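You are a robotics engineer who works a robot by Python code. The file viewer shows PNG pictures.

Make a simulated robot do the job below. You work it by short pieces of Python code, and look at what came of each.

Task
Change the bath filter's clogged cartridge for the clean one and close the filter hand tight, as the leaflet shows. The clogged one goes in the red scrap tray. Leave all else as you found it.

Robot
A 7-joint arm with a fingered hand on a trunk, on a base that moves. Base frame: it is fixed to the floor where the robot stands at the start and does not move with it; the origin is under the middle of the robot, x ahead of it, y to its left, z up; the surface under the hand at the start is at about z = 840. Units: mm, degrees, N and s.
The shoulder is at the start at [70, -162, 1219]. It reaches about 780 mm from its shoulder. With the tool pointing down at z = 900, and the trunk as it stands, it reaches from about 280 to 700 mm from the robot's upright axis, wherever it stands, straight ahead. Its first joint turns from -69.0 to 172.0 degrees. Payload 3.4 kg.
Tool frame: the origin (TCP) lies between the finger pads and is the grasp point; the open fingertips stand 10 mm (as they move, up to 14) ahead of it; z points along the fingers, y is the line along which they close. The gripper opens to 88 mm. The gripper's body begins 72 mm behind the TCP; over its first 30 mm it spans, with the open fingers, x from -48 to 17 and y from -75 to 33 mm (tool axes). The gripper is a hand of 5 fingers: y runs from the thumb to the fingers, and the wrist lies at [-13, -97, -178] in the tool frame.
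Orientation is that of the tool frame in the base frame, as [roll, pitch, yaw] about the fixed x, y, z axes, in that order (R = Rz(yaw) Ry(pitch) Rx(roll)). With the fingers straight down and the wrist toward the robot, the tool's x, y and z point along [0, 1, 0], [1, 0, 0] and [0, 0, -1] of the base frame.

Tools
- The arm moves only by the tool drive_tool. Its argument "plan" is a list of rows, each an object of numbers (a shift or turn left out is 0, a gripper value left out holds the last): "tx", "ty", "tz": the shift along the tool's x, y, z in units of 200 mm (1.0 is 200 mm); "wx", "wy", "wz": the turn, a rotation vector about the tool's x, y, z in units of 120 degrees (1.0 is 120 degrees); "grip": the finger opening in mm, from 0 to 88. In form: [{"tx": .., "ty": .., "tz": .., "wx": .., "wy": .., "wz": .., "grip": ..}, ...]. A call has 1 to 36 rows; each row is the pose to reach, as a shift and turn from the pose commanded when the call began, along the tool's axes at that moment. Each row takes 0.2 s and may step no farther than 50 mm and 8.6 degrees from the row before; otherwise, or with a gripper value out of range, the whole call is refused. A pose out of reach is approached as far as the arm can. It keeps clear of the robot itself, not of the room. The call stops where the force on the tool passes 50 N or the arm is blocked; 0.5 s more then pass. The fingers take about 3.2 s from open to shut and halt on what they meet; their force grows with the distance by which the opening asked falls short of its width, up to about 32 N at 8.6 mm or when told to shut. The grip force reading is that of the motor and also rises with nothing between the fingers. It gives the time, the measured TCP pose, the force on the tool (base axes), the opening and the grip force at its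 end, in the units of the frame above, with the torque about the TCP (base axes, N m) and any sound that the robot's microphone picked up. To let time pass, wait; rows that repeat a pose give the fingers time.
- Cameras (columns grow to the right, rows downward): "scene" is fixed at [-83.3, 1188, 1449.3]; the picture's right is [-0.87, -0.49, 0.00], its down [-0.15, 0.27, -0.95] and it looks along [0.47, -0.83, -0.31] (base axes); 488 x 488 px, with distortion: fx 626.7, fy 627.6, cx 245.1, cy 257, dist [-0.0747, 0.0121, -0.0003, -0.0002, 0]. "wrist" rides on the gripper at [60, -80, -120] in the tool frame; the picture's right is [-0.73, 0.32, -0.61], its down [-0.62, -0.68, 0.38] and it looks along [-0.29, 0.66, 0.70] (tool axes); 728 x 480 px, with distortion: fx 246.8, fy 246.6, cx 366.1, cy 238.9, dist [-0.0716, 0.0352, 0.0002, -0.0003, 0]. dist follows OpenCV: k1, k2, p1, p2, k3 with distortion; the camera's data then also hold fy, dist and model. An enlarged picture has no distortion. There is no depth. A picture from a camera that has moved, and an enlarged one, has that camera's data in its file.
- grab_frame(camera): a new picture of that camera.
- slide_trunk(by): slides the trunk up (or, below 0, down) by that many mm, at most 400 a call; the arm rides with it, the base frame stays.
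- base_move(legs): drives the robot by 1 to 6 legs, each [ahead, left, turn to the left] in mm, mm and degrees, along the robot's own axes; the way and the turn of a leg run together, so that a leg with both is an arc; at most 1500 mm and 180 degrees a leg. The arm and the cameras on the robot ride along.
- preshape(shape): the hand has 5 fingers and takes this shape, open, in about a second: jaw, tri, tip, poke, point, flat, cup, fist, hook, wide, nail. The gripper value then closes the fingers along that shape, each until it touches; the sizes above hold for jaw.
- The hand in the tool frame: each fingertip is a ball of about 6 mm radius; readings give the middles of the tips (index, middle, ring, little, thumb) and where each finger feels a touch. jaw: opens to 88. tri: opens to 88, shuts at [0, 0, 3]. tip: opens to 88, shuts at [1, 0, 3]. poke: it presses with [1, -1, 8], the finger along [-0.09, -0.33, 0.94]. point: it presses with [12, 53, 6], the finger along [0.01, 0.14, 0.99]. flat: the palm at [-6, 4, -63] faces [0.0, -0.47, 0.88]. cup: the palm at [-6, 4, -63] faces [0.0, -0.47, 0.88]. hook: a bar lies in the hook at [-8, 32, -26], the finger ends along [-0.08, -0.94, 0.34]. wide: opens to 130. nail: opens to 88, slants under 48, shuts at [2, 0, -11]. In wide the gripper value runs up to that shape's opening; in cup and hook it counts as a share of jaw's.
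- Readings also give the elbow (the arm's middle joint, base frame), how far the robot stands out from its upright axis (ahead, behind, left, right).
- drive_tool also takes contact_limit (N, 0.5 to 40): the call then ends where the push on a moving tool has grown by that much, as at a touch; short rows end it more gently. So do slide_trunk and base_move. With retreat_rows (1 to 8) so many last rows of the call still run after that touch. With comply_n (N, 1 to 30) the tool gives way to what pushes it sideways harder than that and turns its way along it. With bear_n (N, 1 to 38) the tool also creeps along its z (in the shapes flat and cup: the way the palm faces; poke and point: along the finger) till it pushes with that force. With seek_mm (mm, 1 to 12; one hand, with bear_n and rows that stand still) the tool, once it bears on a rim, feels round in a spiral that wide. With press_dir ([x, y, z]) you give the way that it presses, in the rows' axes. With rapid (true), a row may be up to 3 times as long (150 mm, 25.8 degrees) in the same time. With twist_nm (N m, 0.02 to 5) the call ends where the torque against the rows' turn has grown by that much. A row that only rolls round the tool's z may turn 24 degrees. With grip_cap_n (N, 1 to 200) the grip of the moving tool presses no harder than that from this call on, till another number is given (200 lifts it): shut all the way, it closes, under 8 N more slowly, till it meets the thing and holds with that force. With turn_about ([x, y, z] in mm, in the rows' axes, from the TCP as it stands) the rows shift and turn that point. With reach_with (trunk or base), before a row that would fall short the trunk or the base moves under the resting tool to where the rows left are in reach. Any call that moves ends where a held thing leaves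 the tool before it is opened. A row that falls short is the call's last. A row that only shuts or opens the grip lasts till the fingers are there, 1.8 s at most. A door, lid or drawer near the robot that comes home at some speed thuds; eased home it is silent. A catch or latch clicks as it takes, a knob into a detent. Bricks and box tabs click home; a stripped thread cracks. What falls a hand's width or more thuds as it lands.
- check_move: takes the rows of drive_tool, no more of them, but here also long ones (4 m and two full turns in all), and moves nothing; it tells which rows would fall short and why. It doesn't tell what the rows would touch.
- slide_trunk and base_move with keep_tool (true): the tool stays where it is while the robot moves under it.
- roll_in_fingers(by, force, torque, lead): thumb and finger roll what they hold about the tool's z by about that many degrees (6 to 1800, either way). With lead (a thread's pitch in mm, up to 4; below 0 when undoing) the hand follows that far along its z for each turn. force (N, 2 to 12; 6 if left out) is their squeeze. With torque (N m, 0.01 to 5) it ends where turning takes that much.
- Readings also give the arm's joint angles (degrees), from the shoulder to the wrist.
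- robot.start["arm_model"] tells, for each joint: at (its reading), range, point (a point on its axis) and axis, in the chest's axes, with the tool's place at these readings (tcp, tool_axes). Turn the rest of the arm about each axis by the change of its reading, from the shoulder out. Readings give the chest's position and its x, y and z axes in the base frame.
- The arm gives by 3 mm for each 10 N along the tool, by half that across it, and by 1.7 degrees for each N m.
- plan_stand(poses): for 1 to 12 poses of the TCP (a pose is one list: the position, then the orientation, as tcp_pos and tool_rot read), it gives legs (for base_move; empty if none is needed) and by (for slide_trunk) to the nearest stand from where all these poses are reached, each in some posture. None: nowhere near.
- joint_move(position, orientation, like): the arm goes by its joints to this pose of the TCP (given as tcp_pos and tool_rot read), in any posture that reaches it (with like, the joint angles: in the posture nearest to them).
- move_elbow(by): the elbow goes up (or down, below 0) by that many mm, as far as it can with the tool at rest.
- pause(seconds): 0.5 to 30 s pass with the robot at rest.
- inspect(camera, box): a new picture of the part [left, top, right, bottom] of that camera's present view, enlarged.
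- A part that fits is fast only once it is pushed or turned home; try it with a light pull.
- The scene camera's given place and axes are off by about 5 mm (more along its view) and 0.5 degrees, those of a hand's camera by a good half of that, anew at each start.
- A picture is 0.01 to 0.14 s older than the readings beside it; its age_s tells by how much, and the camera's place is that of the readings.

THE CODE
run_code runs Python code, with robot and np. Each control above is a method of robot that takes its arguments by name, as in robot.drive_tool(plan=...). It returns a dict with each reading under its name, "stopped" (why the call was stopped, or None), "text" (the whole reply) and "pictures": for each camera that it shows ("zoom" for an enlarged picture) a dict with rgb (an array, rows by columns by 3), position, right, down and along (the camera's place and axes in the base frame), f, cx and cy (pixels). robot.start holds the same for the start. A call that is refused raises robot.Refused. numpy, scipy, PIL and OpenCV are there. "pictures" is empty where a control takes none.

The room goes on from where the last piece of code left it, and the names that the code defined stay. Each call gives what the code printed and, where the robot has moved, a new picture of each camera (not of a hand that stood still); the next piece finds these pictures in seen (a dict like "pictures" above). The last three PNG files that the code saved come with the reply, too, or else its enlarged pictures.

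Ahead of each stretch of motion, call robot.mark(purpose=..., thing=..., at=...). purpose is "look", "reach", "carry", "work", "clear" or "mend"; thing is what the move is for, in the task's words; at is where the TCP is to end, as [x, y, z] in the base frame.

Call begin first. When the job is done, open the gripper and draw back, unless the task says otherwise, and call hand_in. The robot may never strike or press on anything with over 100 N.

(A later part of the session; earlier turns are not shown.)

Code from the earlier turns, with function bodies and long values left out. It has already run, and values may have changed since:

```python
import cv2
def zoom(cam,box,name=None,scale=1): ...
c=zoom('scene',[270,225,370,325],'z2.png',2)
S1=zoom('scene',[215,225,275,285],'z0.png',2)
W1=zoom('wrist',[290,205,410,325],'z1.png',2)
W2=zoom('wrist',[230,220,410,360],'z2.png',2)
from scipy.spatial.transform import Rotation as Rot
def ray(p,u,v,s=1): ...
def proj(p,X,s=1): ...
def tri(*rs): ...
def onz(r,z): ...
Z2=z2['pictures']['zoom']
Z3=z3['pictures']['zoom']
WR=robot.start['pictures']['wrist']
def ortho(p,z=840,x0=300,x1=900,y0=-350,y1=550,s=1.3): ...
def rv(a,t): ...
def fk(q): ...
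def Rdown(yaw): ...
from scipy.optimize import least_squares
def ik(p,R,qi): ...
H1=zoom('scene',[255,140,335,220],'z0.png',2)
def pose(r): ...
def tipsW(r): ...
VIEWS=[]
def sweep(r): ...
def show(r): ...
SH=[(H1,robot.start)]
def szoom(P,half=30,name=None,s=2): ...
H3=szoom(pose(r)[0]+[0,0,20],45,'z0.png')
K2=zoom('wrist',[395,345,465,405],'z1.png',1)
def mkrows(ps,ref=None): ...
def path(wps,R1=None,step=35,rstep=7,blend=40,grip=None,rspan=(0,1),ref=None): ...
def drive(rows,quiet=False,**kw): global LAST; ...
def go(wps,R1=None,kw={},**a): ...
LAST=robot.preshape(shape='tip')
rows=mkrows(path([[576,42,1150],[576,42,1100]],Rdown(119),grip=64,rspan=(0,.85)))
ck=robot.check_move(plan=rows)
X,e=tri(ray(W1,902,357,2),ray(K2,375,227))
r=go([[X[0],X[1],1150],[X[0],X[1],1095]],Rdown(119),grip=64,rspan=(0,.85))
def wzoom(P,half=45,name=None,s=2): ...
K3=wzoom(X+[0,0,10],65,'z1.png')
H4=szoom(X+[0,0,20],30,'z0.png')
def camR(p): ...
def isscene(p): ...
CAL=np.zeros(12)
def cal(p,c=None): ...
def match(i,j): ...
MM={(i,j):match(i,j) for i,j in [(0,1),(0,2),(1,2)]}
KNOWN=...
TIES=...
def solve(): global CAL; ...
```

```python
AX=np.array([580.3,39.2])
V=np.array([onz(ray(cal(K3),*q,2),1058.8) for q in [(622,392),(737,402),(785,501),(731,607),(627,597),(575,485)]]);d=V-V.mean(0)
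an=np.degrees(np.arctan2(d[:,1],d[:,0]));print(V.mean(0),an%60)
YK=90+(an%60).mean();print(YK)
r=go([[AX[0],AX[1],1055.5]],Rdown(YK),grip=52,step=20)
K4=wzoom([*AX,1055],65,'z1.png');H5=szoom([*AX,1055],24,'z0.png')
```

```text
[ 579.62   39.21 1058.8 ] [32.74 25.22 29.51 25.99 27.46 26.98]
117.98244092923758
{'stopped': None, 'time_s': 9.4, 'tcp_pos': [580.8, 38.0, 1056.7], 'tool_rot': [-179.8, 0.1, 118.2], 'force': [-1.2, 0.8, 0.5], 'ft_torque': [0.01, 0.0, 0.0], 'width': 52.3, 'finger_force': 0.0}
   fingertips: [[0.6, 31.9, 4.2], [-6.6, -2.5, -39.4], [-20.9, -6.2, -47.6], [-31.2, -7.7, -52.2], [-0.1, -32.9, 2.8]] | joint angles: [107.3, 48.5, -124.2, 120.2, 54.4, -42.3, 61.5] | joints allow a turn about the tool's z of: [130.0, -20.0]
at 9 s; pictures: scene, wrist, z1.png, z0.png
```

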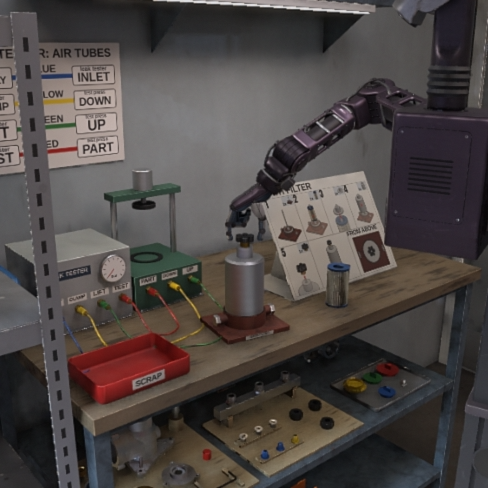

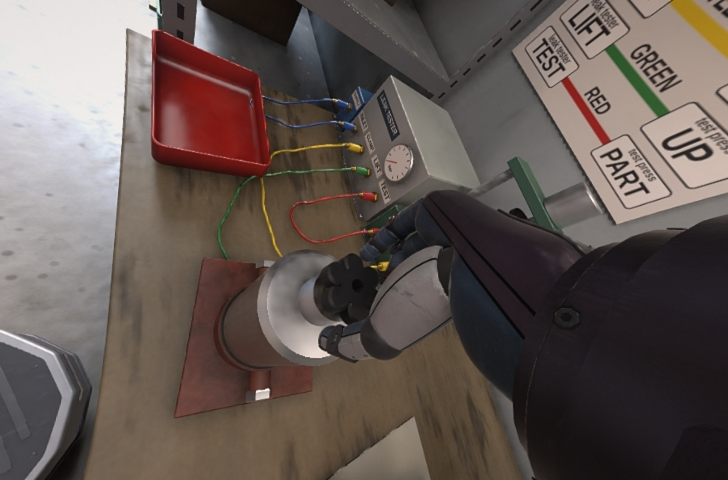

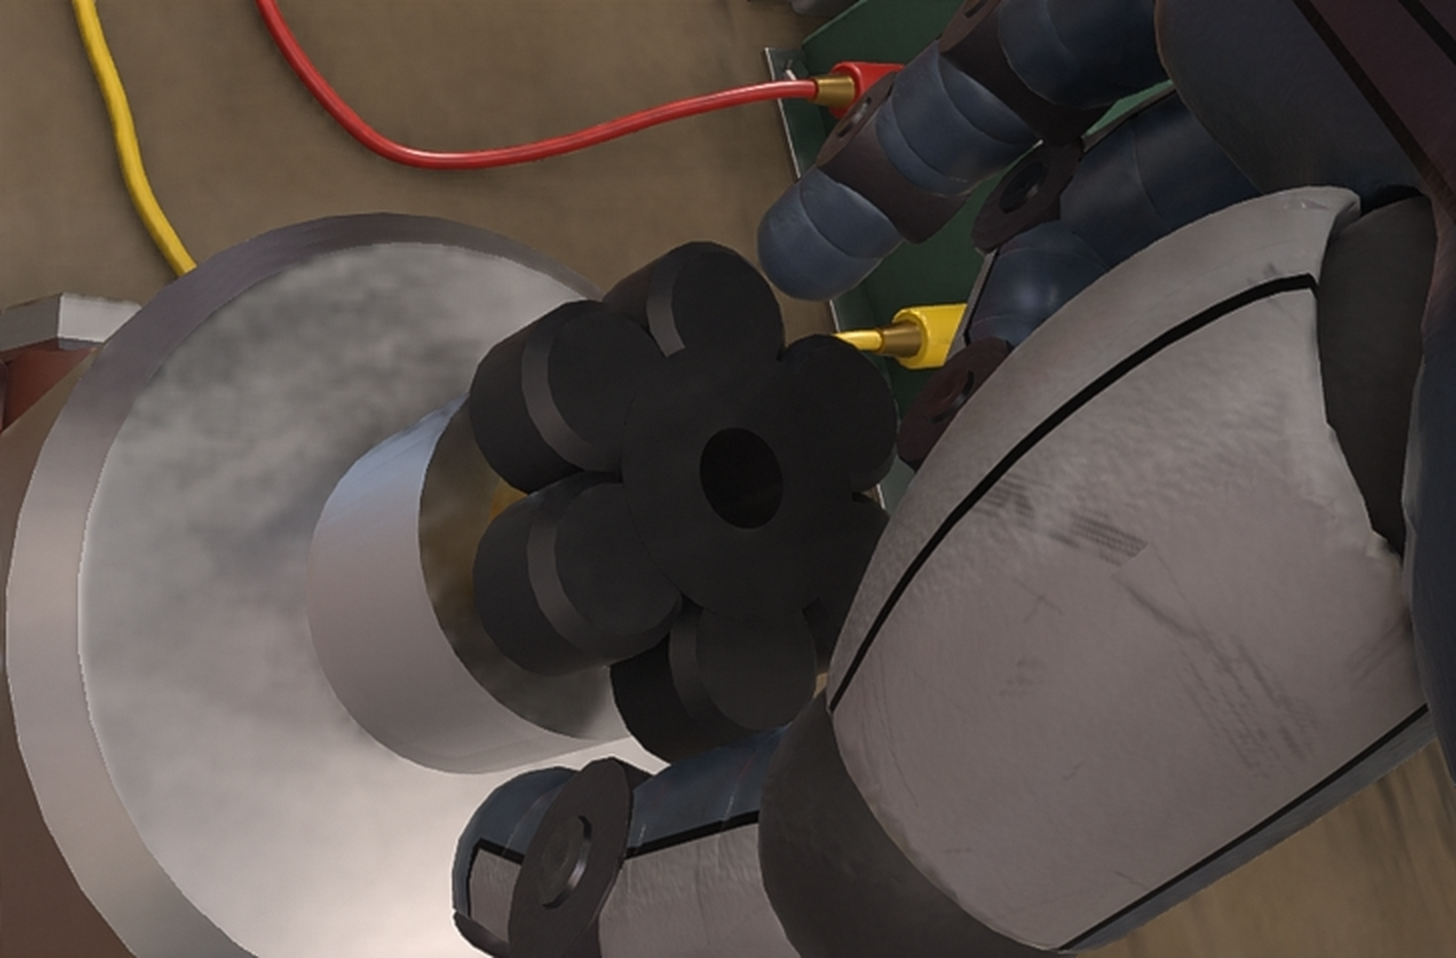

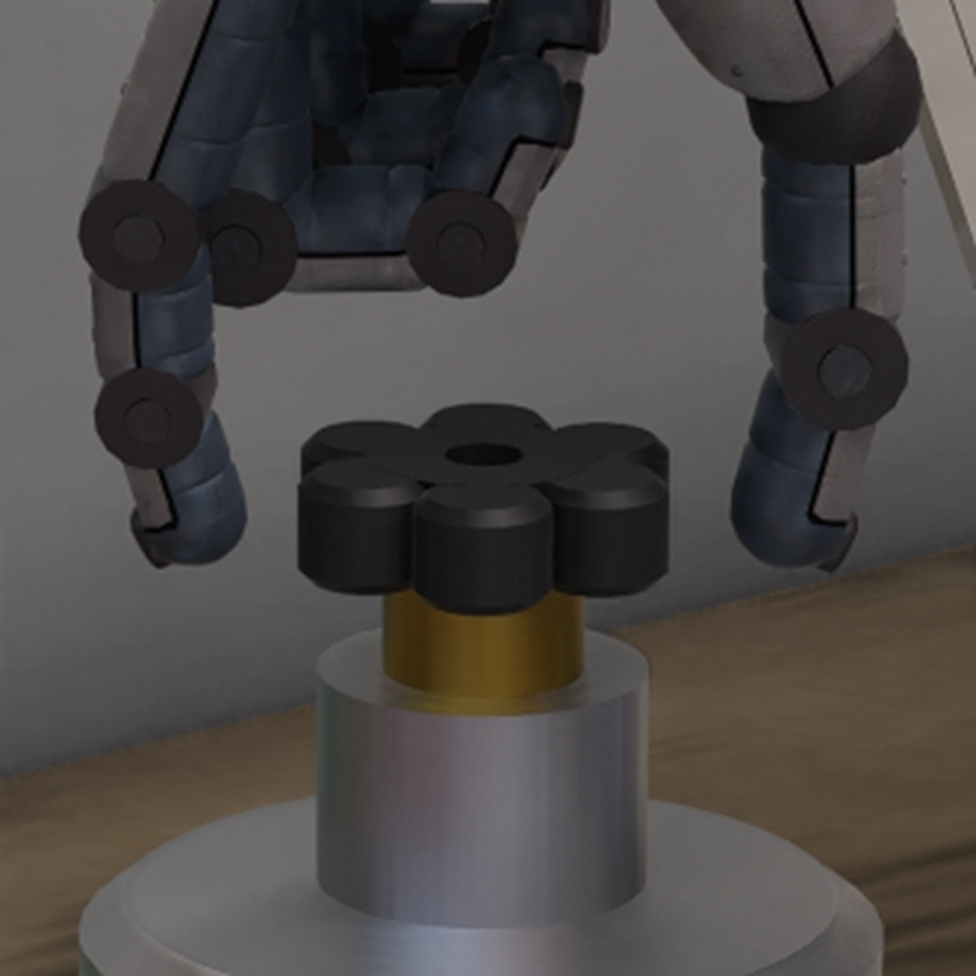

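```python
print(tri(ray(cal(K4),741,478,2),ray(cal(H5),484,453,2)))
def rel(d=(0,0,0),yaw=0,n=1,grip=None,hold=0):
    p,R=pose(LAST);out=[]
    for i in list(range(1,n+1))+[n]*hold:
        out.append((p+np.array(d,float)*i/n,Rot.from_euler('z',yaw*i/n,degrees=True).as_matrix()@R,grip))
    return mkrows(out)
rows=rel((-.5,1.0,-.4),grip=44)+rel((-.5,1.0,-.4),grip=0,hold=1)
r=drive(rows,grip_cap_n=30)
robot.mark(purpose='work',thing='filter knob',at=[580,39,1056])
r=drive(rel(yaw=6,n=2,hold=2),twist_nm=1.5)
K5=wzoom([*AX,1055],65,'z1.png');H5b=szoom([*AX,1055],24,'z0.png')
```

```text
(array([ 579.71,   39.71, 1059.17]), [0.02, 0.02])
{'stopped': None, 'time_s': 11.2, 'tcp_pos': [580.5, 39.3, 1056.0], 'tool_rot': [-179.8, 0.1, 118.2], 'force': [1.4, -0.8, -0.6], 'ft_torque': [0.02, 0.0, 0.01], 'width': 24.9, 'finger_force': 14.0}
   mean force: [0.31, 0.06, 0.05] | fingertips: [[-0.1, 21.2, 3.0], [-6.3, -2.4, -45.7], [-21.7, -5.5, -50.7], [-29.8, -7.1, -57.0], [0.8, -21.2, 1.9]] | touch: [[0.3, 18.8, 2.6], -, -, -, [-0.4, -18.8, 2.2]] | joint angles: [107.1, 48.5, -124.1, 120.4, 54.0, -42.5, 61.9] | joints allow a turn about the tool's z of: [140.0, -20.0]
{'stopped': None, 'time_s': 12.6, 'tcp_pos': [580.7, 39.8, 1056.0], 'tool_rot': [-179.7, 0.1, 123.8], 'force': [2.5, -0.9, 0.1], 'ft_torque': [-0.01, 0.01, -0.02], 'width': 26.7, 'finger_force': 28.0}
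   mean force: [2.38, -0.93, -0.02] | fingertips: [[-0.3, 20.4, 3.1], [-6.9, -1.9, -49.3], [-21.3, -4.1, -55.5], [-31.7, -3.1, -58.7], [-1.4, -20.4, 1.7]] | touch: [[0.2, 17.9, 3.5], -, -, -, [-0.2, -18.9, 1.8]] | joint angles: [108.3, 48.8, -125.7, 118.8, 58.5, -37.6, 53.1] | joints allow a turn about the tool's z of: [140.0, -10.0]
at 13 s; pictures: scene, wrist, z1.png, z0.png
```

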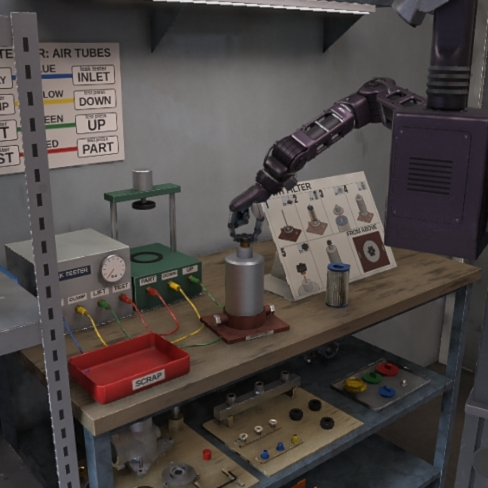

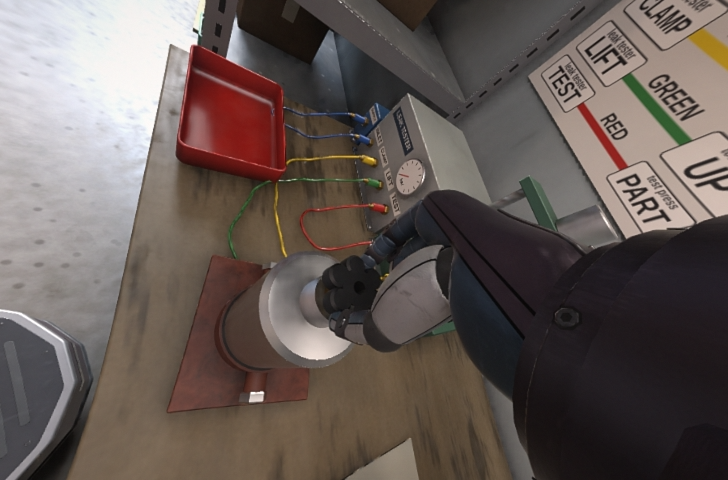

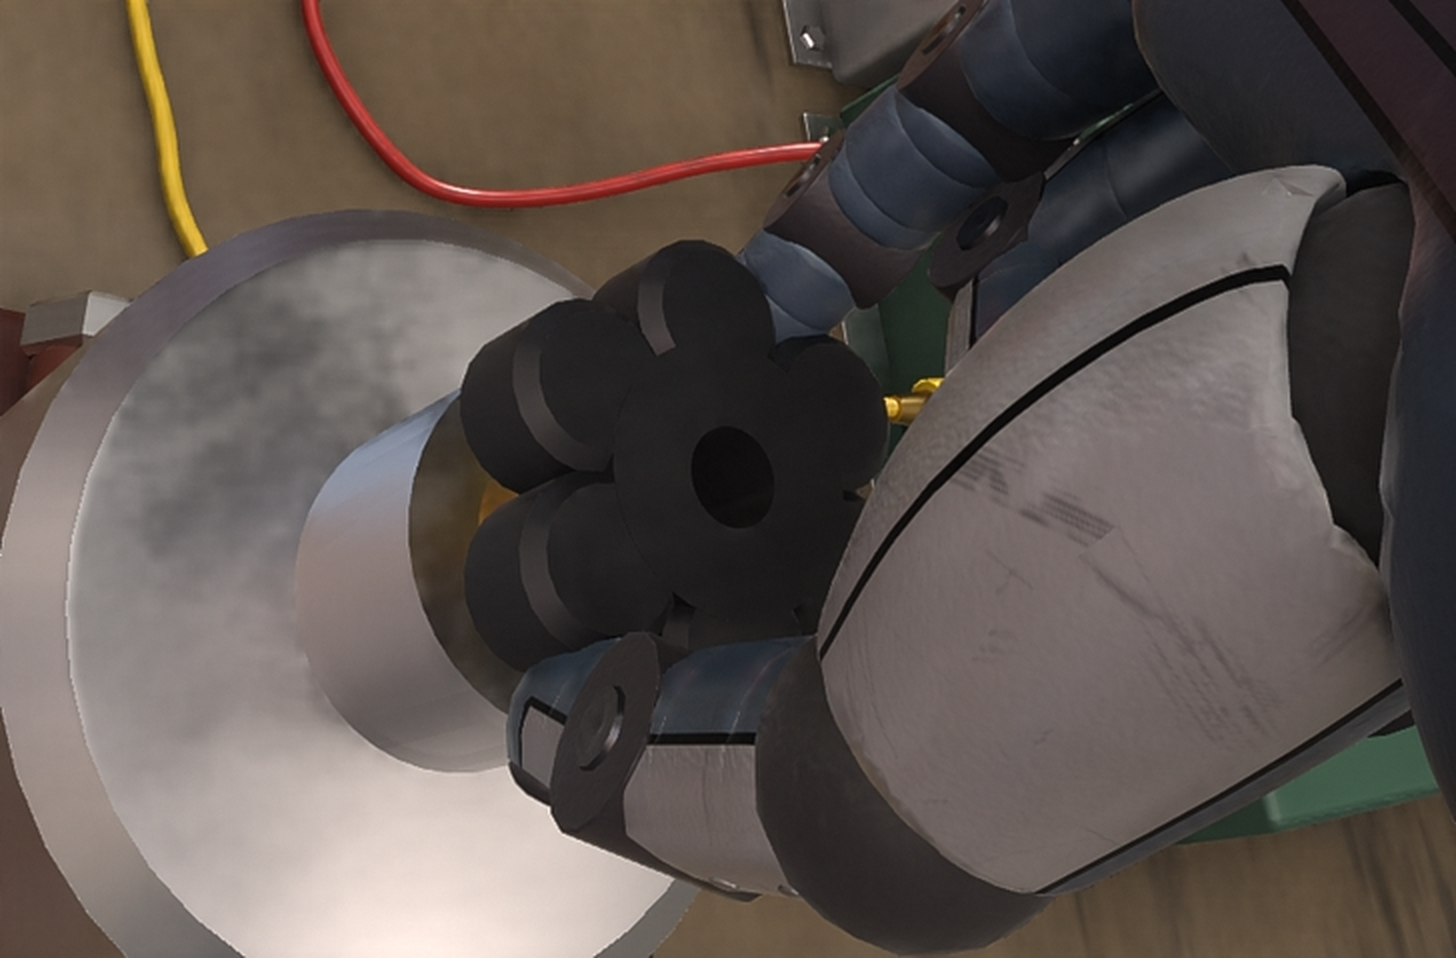

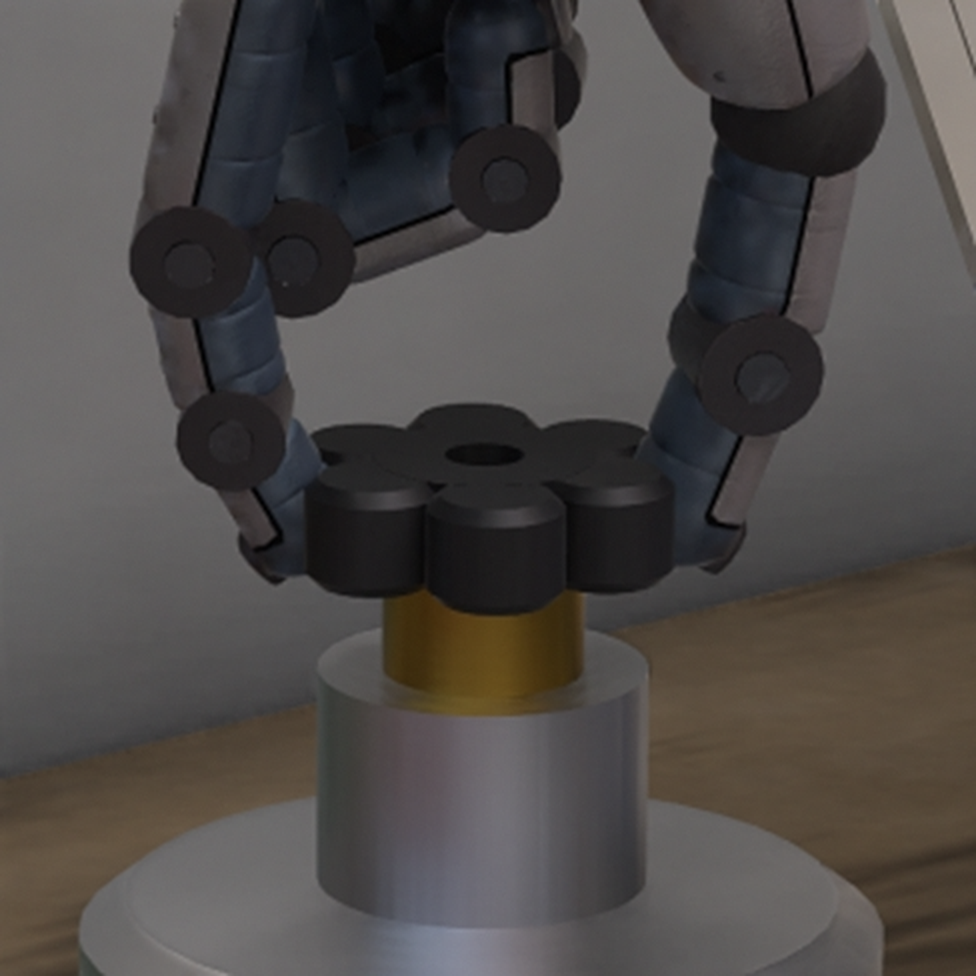

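```python
LAST=r=robot.roll_in_fingers(by=-240,force=8,lead=-1.25);show(r)
K6=wzoom([*AX,1055],65,'z1.png');H6=szoom([*AX,1055],24,'z0.png')
```

```text
{'stopped': None, 'time_s': 52.9, 'tcp_pos': [580.7, 38.6, 1056.2], 'tool_rot': [-179.7, 0.5, 63.5], 'force': [0.4, -0.1, 0.2], 'ft_torque': [0.02, 0.01, 0.02], 'width': 40.1, 'finger_force': 0.0}
   mean force: [-0.29, 0.29, -0.54] | fingertips: [[0.4, 26.2, 2.5], [-6.4, -3.0, -39.9], [-20.4, -6.9, -48.5], [-31.4, -6.0, -54.5], [0.1, -27.3, 2.9]] | joint angles: [110.5, 29.5, -127.8, 120.1, 57.8, -76.0, 124.4] | fingers rolled: -240.0 | strokes: 5
at 53 s; pictures: scene, wrist, z1.png, z0.png
```

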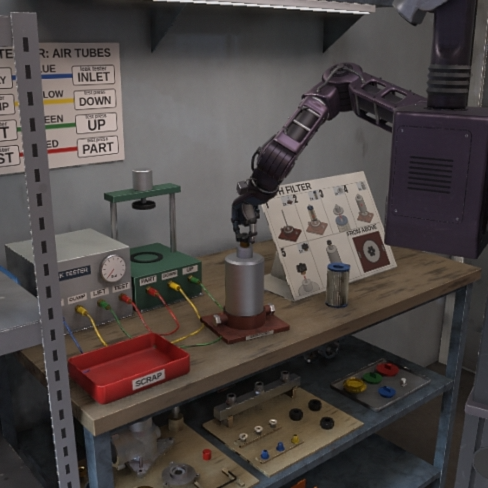

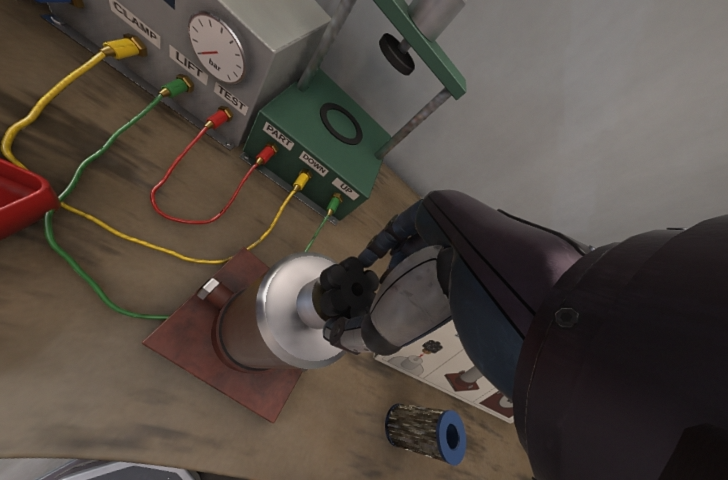

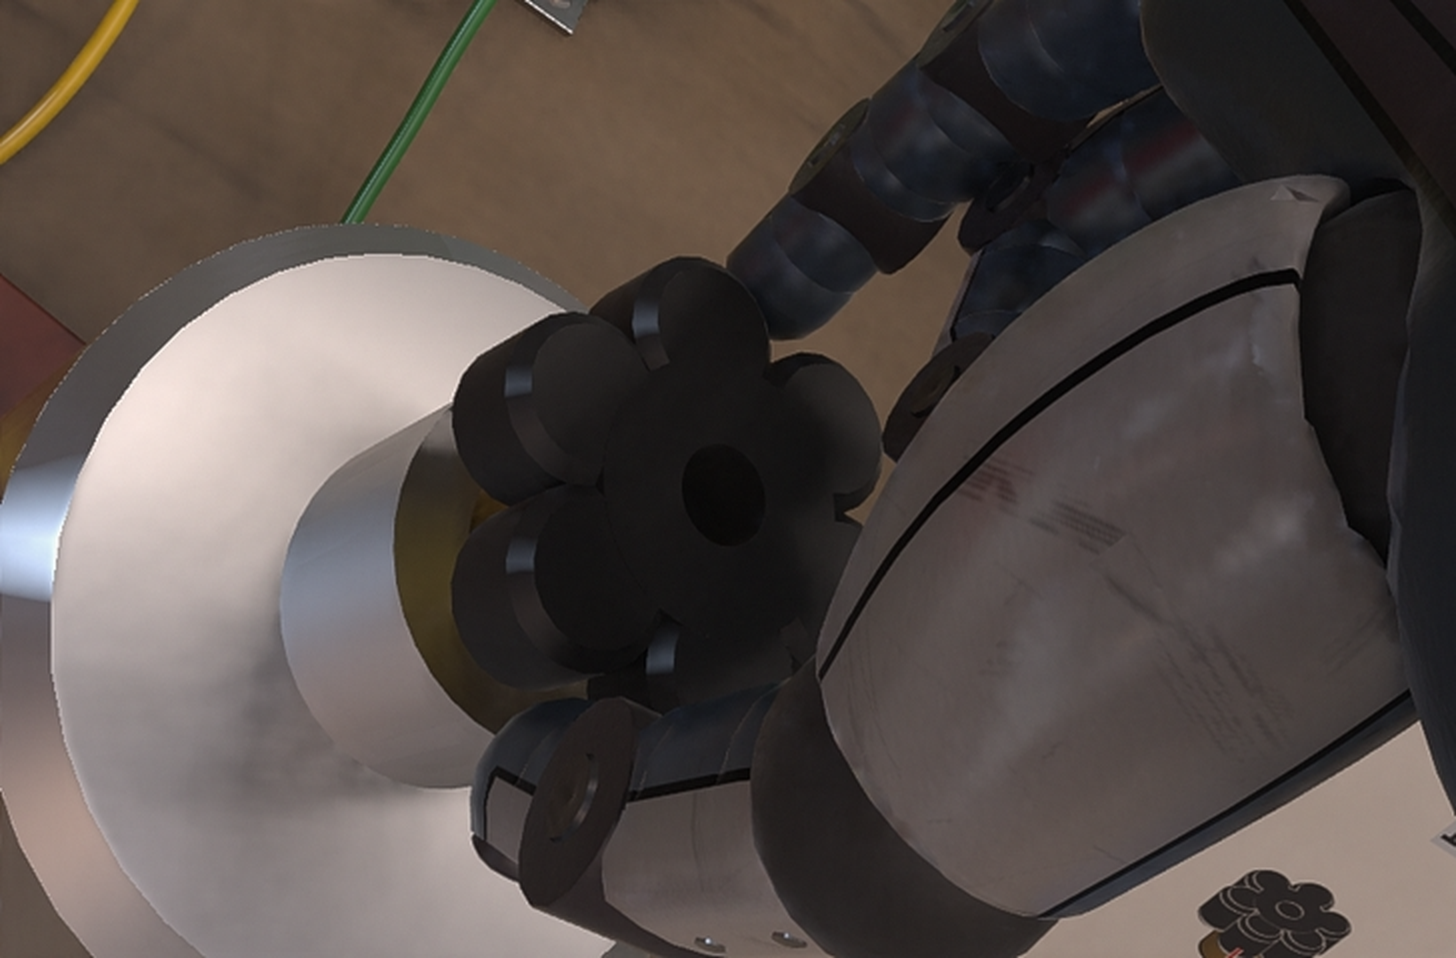

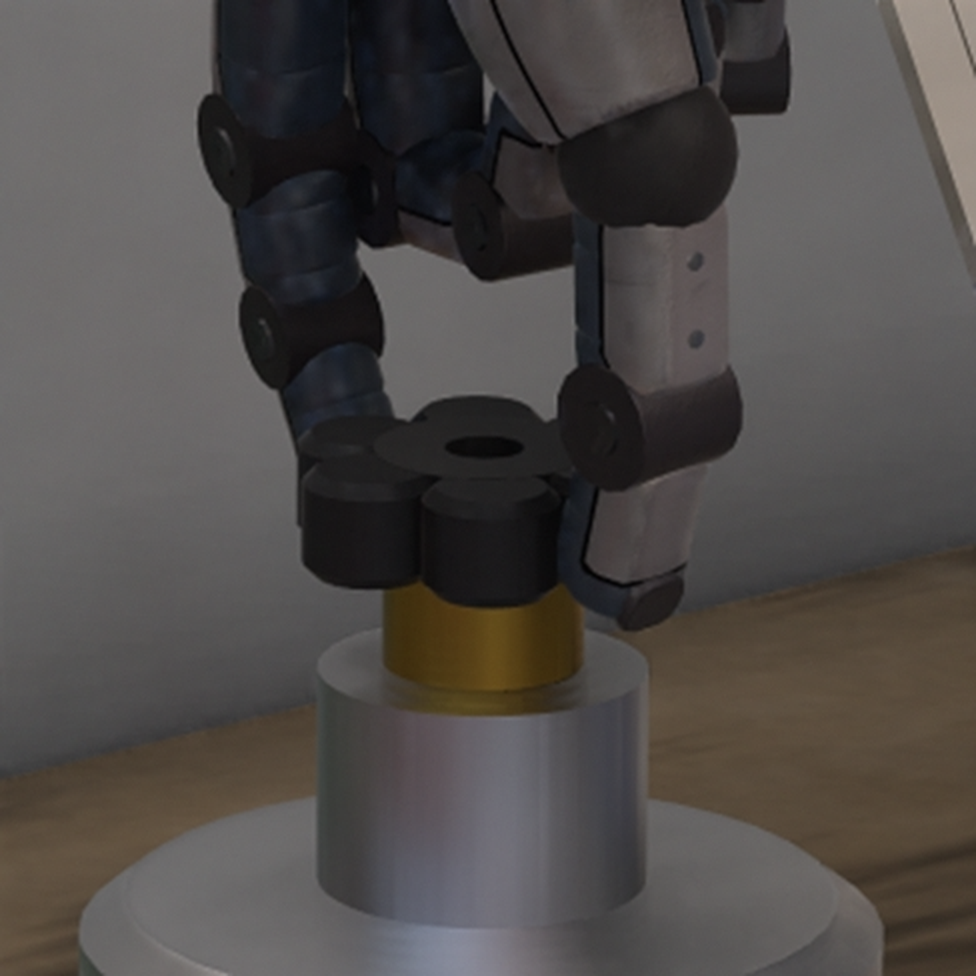

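```python
sweep(LAST)
print(tri(ray(cal(K6),723,495,2),ray(cal(H6),484,446,2)))
def brief(r,t=''): print(t,r['stopped'],r['time_s'],r['tcp_pos'],r['tool_rot'],'F',r.get('mean force',r['force']),'T',r['ft_torque'],'w',r['width'],r['finger_force'],[l for l in r['text'].split('\n') if 'sound' in l or 'heard' in l or 'short' in l])
def stroke(p1,yaw1,n,grip=None,pre=0,hold=0,p_pre=None):
    p,R=pose(LAST);y0=LAST['tool_rot'][2]%360
    pa=p if p_pre is None else np.array(p_pre,float)
    Ra=R if p_pre is None else Rdown(y0)
    v=np.r_[.5,np.ones(n-2),.5];f=np.cumsum(v)/v.sum()
    out=[(pa,Ra,grip)]*pre+[(pa+(np.array(p1)-pa)*x,Rdown(y0+(yaw1-y0)*x),grip) for x in f]
    return mkrows(out+[out[-1]]*hold)
AX=np.array([580.0,39.5])
rows=stroke([*AX,1058.0],182,9,grip=22,pre=2,hold=2,p_pre=[*AX,1056.6])
ck=robot.check_move(plan=rows);print(ck['text'])
if ck['text'].startswith('every'):
    r=drive(rows,grip_cap_n=12,twist_nm=.6)
    K7=wzoom([*AX,1055],65,'z1.png');H7=szoom([580.3,39.2,1055],24,'z0.png')
```

```text
(array([ 579.82,   39.26, 1059.83]), [0.12, 0.12])
every row is in reach
fingertips at the last pose, as now bent (base frame): [[580.0, 65.0, 1054.0], [588.0, 37.0, 1098.0], [602.0, 33.0, 1106.0], [612.0, 35.0, 1112.0], [582.0, 13.0, 1055.0]]
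{'stopped': None, 'time_s': 55.6, 'tcp_pos': [580.6, 39.2, 1058.1], 'tool_rot': [-180.0, 0.0, -178.2], 'force': [-3.0, 0.2, -3.8], 'ft_torque': [-0.06, 0.0, -0.05], 'width': 30.3, 'finger_force': 12.2}
   mean force: [-2.1, -0.18, -3.17] | fingertips: [[-1.3, 20.8, 2.4], [-7.6, -1.6, -48.7], [-21.0, -3.9, -54.5], [-31.2, -4.6, -59.4], [1.4, -21.9, 1.7]] | touch: [[0.5, 17.8, 2.3], -, -, -, [0.4, -18.6, 1.8]] | joint angles: [93.8, 47.0, -106.5, 93.9, 124.0, -53.1, -59.8] | joints allow a turn about the tool's z of: [30.0, -60.0]
at 56 s; pictures: scene, wrist, z1.png, z0.png
```

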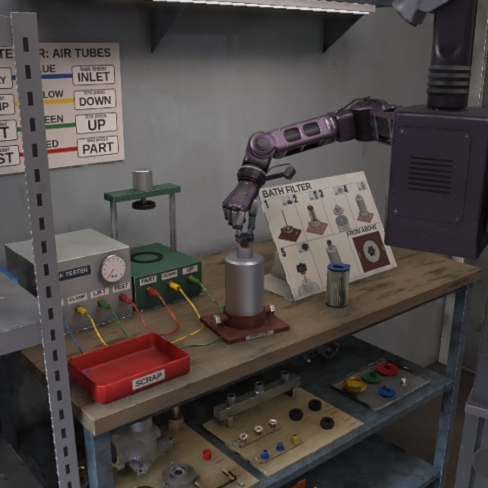

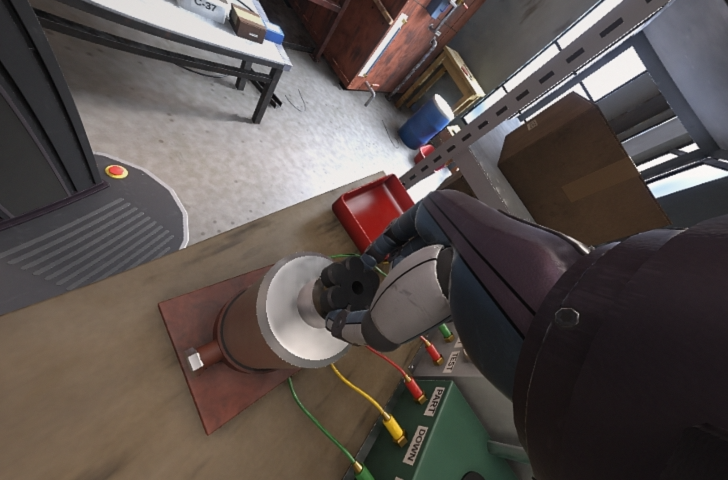

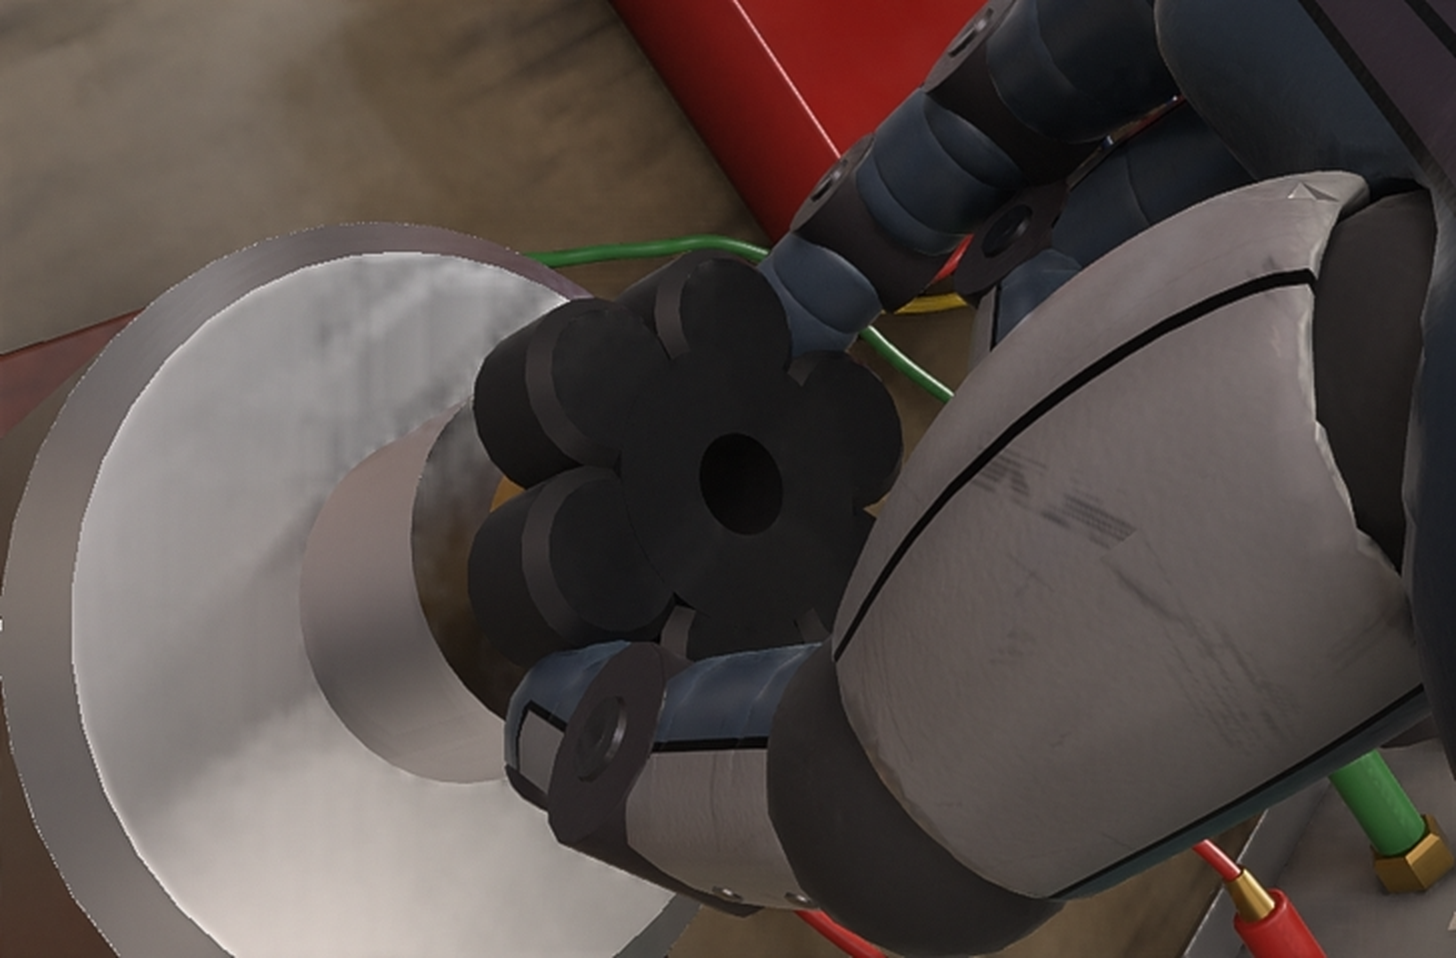

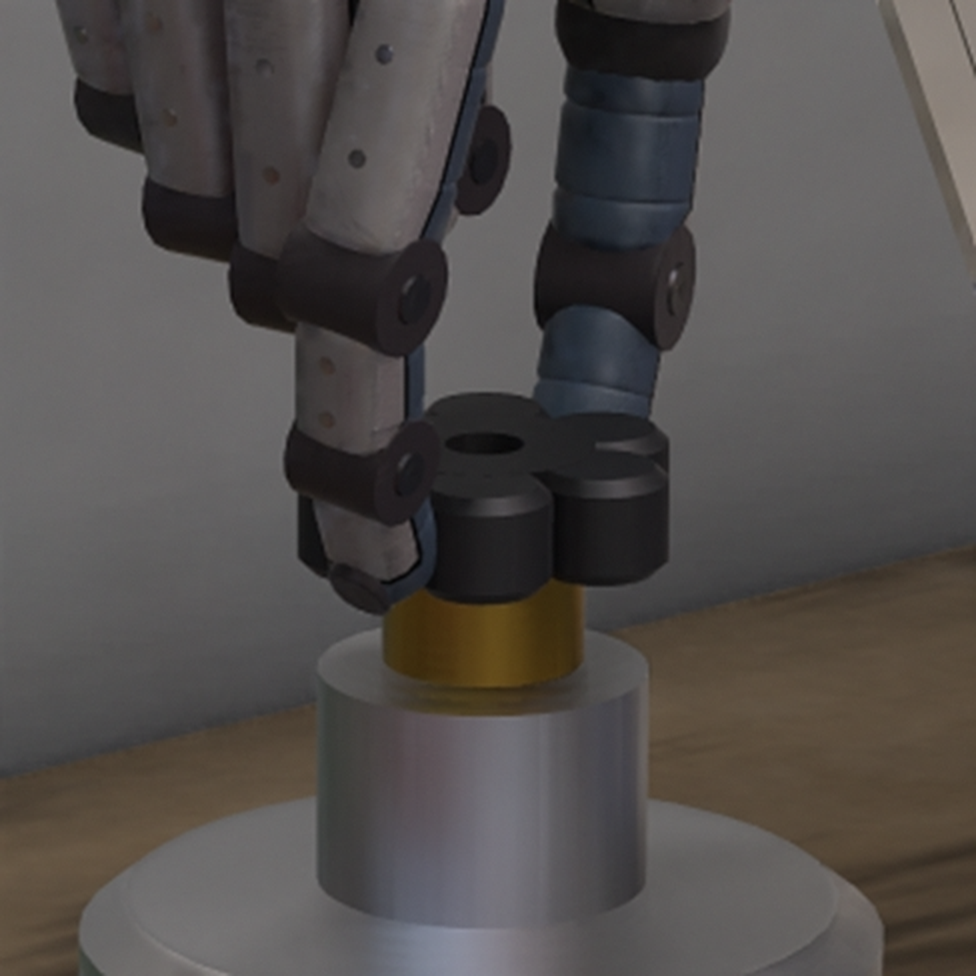

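```python
sweep(LAST)
print(tri(ray(cal(K7),741,483,2),ray(cal(H7),484,442,2)))
def twist(dyaw,dz,n,grip,pre=0,hold=0):
    v=np.r_[.5,np.ones(n-2),.5];f=np.cumsum(v)/v.sum()
    rows=[dict(grip=grip)]*pre+[dict(wz=float(-dyaw*x/120),tz=float(-dz*x/200),grip=grip) for x in f]
    return rows+[rows[-1]]*hold
def shift(A,B,box):
    a=cv2.cvtColor(A['rgb'],cv2.COLOR_RGB2GRAY).astype(np.float32);b=cv2.cvtColor(B['rgb'],cv2.COLOR_RGB2GRAY).astype(np.float32)
    l,t,r_,bt=box;m=cv2.matchTemplate(b,a[t:bt,l:r_],cv2.TM_CCOEFF_NORMED);_,mx,_,(x,y)=cv2.minMaxLoc(m)
    def sub(u,v,w): return .5*(u-w)/(u-2*v+w)
    try: dx=sub(m[y,x-1],m[y,x],m[y,x+1]);dy=sub(m[y-1,x],m[y,x],m[y+1,x])
    except Exception: dx=dy=0
    return x+dx-l,y+dy-t,mx
def knob_state(name='z0.png'):
    H=szoom([580.3,39.2,1055],24,name)
    _,dy,m1=shift(H7,H,(285,203,342,297));dx,_,m2=shift(H7,H,(228,238,290,305))
    return 1.25-dy*.2262,np.degrees(dx*.217/14),round(min(m1,m2),2)
TURN=360;FREE=False
def undo(n):
    global TURN,FREE
    for i in range(n):
        r=drive(twist(-123.5,-1.0,7,52,pre=1),quiet=True);
        if r['stopped']: brief(r,'back');break
        r=drive(twist(123.5,1.417,8,22,pre=1,hold=2),quiet=True,twist_nm=.6);TURN+=120
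        h,ph,m=knob_state();brief(r,f'{TURN} rise {h:.2f} (thread {TURN/288:.2f}) phase {ph:.1f} m {m}')
        if r['stopped'] or abs(ph)>8 or abs(h-TURN/288)>.45 or r['mean force'][2]>-1.2: break
undo(3)
```

```text
(array([ 579.79,   37.95, 1059.34]), [0.99, 0.99])
480 rise 1.62 (thread 1.67) phase -0.6 m 0.98 None 62.4 [580.9, 39.5, 1058.4] [179.7, 0.1, -178.0] F [-3.03, -0.47, -1.18] T [-0.08, 0.04, -0.06] w 29.3 12.0 []
at 62 s; pictures: scene, wrist, z0.png
```

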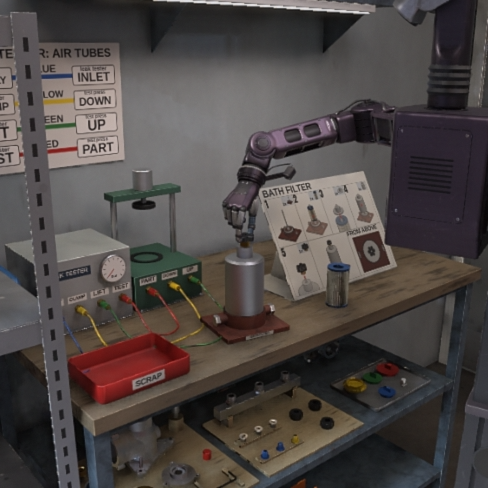

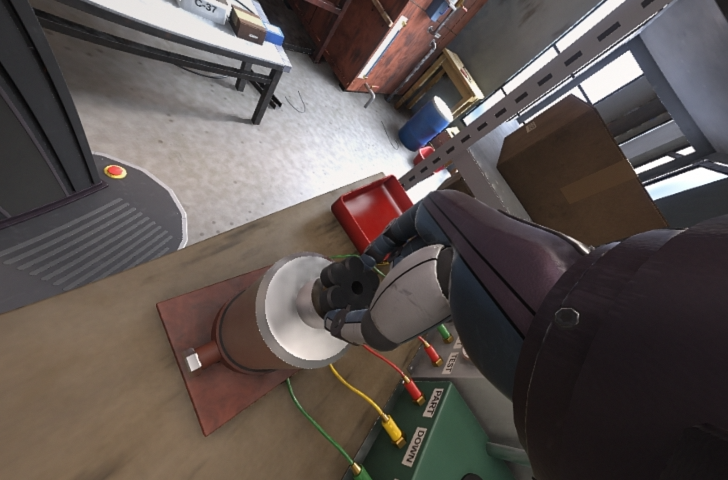

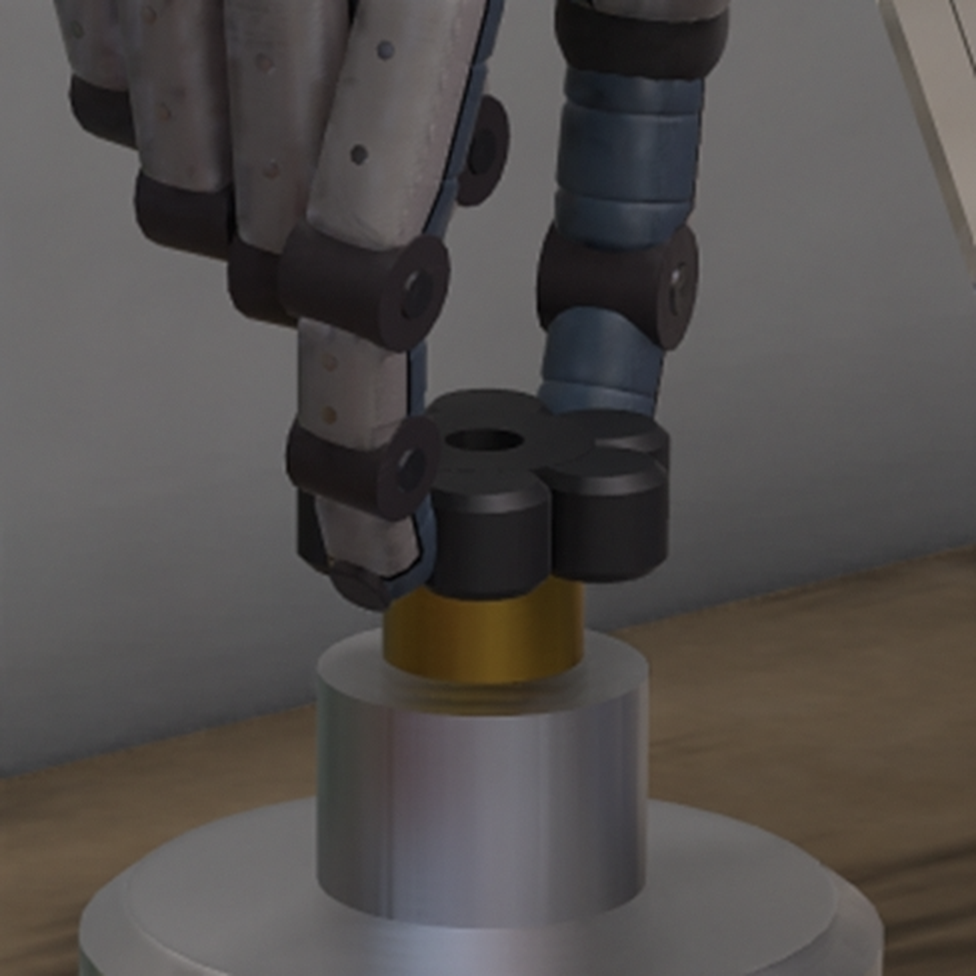

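```python
PULL=1.0
def undo(n,pull=1.9):
    global TURN,PULL
    for i in range(n):
        r=drive(twist(-123.5,-PULL,7,52,pre=1),quiet=True);
        if r['stopped']: brief(r,'back');break
        r=drive(twist(123.5,pull+.417,8,22,pre=1,hold=1),quiet=True,twist_nm=.6);TURN+=120;PULL=pull
        h,ph,m=knob_state();brief(r,f'{TURN} rise {h:.2f} (thread {TURN/288:.2f}) phase {ph:.1f} m {m}')
        if r['stopped'] or abs(ph)>8 or abs(h-TURN/288)>.45: break
undo(5)
```

```text
600 rise 2.17 (thread 2.08) phase 1.4 m 0.98 None 68.6 [581.6, 40.3, 1059.0] [180.0, -0.3, -178.1] F [-0.6, 0.6, -2.4] T [0.01, 0.01, -0.03] w 30.3 12.2 []
720 rise 2.57 (thread 2.50) phase 0.9 m 0.99 None 74.8 [581.3, 40.1, 1057.6] [179.8, -0.1, -178.2] F [0.4, -0.3, -2.6] T [-0.05, -0.02, -0.03] w 31.4 12.0 []
840 rise 2.94 (thread 2.92) phase -0.2 m 0.98 None 80.9 [580.8, 39.9, 1060.7] [179.7, -0.2, -178.1] F [-2.1, -0.6, -3.3] T [-0.1, 0.0, -0.07] w 29.7 11.9 []
960 rise 3.38 (thread 3.33) phase 0.3 m 0.98 None 87.4 [581.9, 40.6, 1059.0] [179.8, 0.1, -177.9] F [-0.8, 0.0, -3.6] T [-0.04, -0.01, -0.01] w 28.8 11.9 []
1080 rise 3.85 (thread 3.75) phase 1.0 m 0.98 None 93.4 [581.1, 39.6, 1059.5] [180.0, -0.2, -178.2] F [-2.8, 1.2, -3.3] T [-0.05, -0.05, -0.02] w 28.8 12.0 []
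at 93 s; pictures: scene, wrist, z0.png
```

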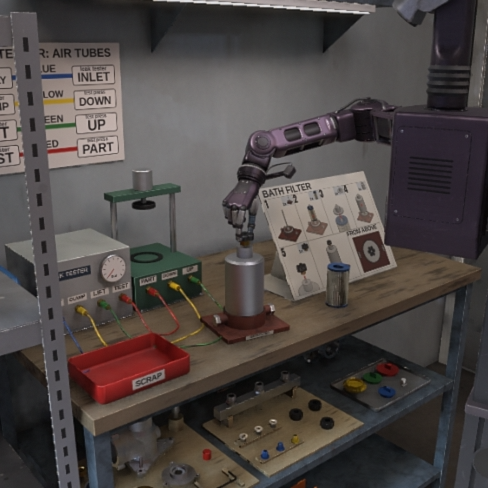

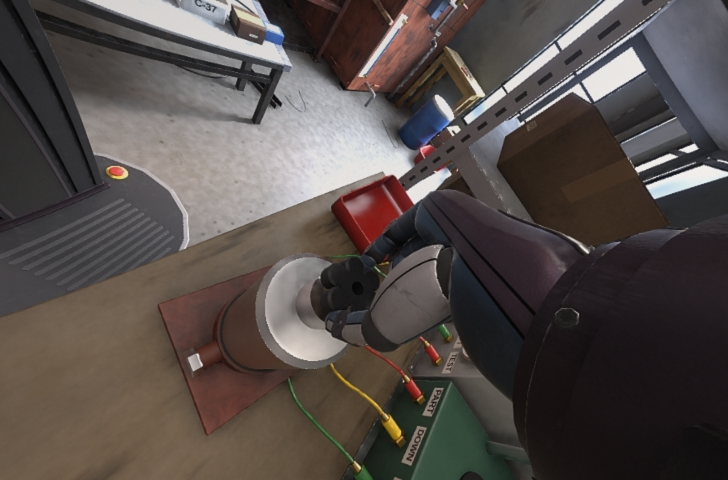

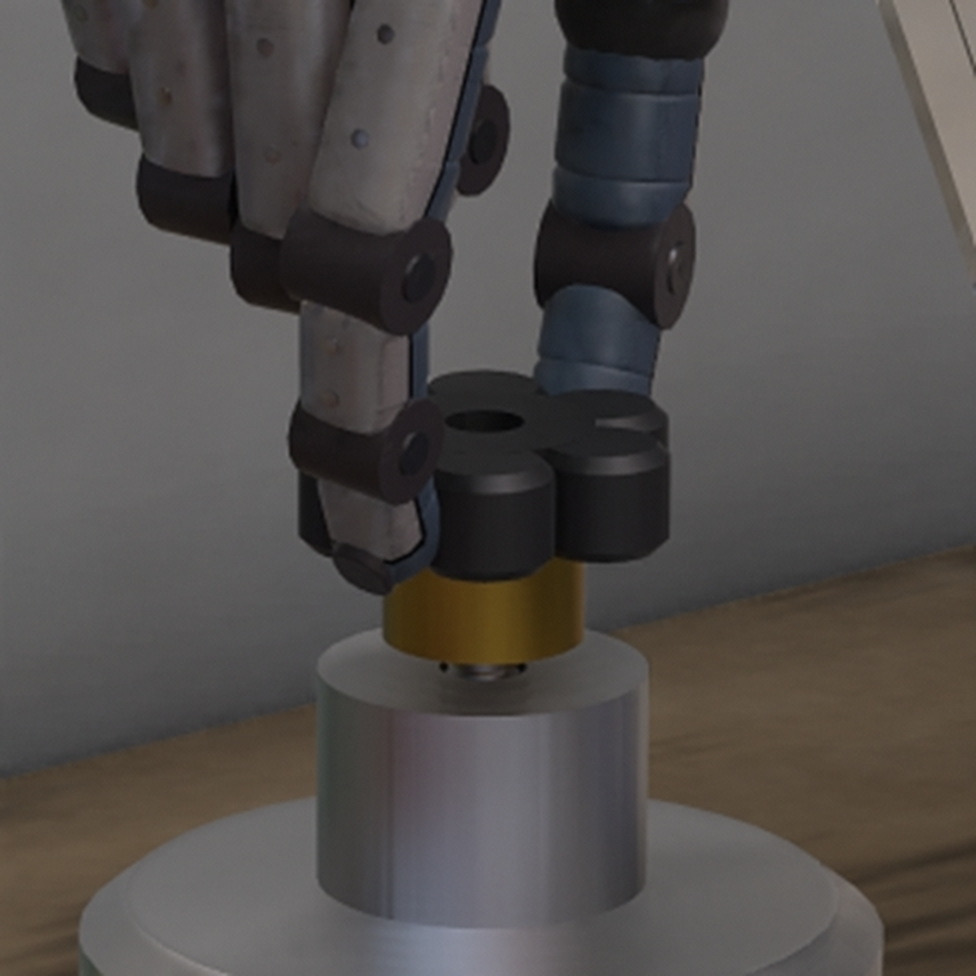

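```python
# keep track of the commanded pose, as single readings are noisy
CMD=[np.array([581.3,40.1,1060.0+1.0]),Rot.from_euler('xyz',[179.86,-.14,-178.1],degrees=True).as_matrix()]
LOG=[]
def drive(rows,quiet=False,**kw):
    global LAST,CMD
    LAST=robot.drive_tool(plan=rows,**kw)
    w=rows[-1];p,R=CMD
    if LAST['stopped'] or 'bear_n' in kw or 'comply_n' in kw:
        CMD=list(pose(LAST))
    else:
        CMD=[p+R@np.array([w.get(k,0) for k in ('tx','ty','tz')])*200,R@Rot.from_rotvec(np.radians(np.array([w.get(k,0) for k in ('wx','wy','wz')])*120)).as_matrix()]
        pm,Rm=pose(LAST);LOG.append(np.r_[pm-CMD[0],np.degrees(Rot.from_matrix(Rm@CMD[1].T).as_rotvec())])
    if not quiet: show(LAST);print('   cmd',CMD[0],'meas-cmd',LOG[-1] if LOG else None)
    return LAST
undo(6);print(np.array(LOG))
```

```text
1200 rise 4.33 (thread 4.17) phase 2.2 m 0.96 None 100.5 [581.8, 39.4, 1060.9] [179.8, 0.0, -178.1] F [0.0, -0.3, -2.2] T [0.01, 0.03, -0.05] w 30.1 11.9 []
1320 rise 4.60 (thread 4.58) phase -0.4 m 0.98 None 107.0 [579.9, 40.3, 1059.0] [179.8, -0.3, -178.1] F [-2.3, -0.9, -2.7] T [-0.02, -0.02, -0.05] w 27.9 11.9 []
1440 rise 5.12 (thread 5.00) phase 1.3 m 0.98 None 113.2 [581.2, 39.3, 1060.6] [179.9, 0.1, -178.4] F [-0.5, 0.6, -2.9] T [-0.1, -0.03, -0.06] w 28.6 12.2 []
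1560 rise 7.65 (thread 5.42) phase 1.8 m 0.93 None 119.5 [582.0, 39.9, 1060.8] [179.9, -0.1, -177.9] F [-0.1, 0.2, -0.5] T [0.0, 0.01, 0.02] w 29.4 12.0 []
[[-0.3  -1.    0.4  -0.27 -0.18  0.1 ]
 [ 0.5  -0.7  -0.52  0.06 -0.14 -0.  ]
 [ 0.4  -0.4   1.18 -0.39  0.01  0.  ]
 [-1.4   0.2  -2.83  0.05  0.16 -0.  ]
 [ 0.1  -1.   -0.63 -0.55 -0.24  0.  ]
 [-0.1  -0.8  -1.65 -0.03 -0.24 -0.3 ]
 [-1.   -1.   -0.05 -0.1  -0.28 -0.  ]
 [ 0.7  -0.2  -1.87 -0.04 -0.04  0.2 ]]
at 120 s; pictures: scene, wrist, z0.png
```

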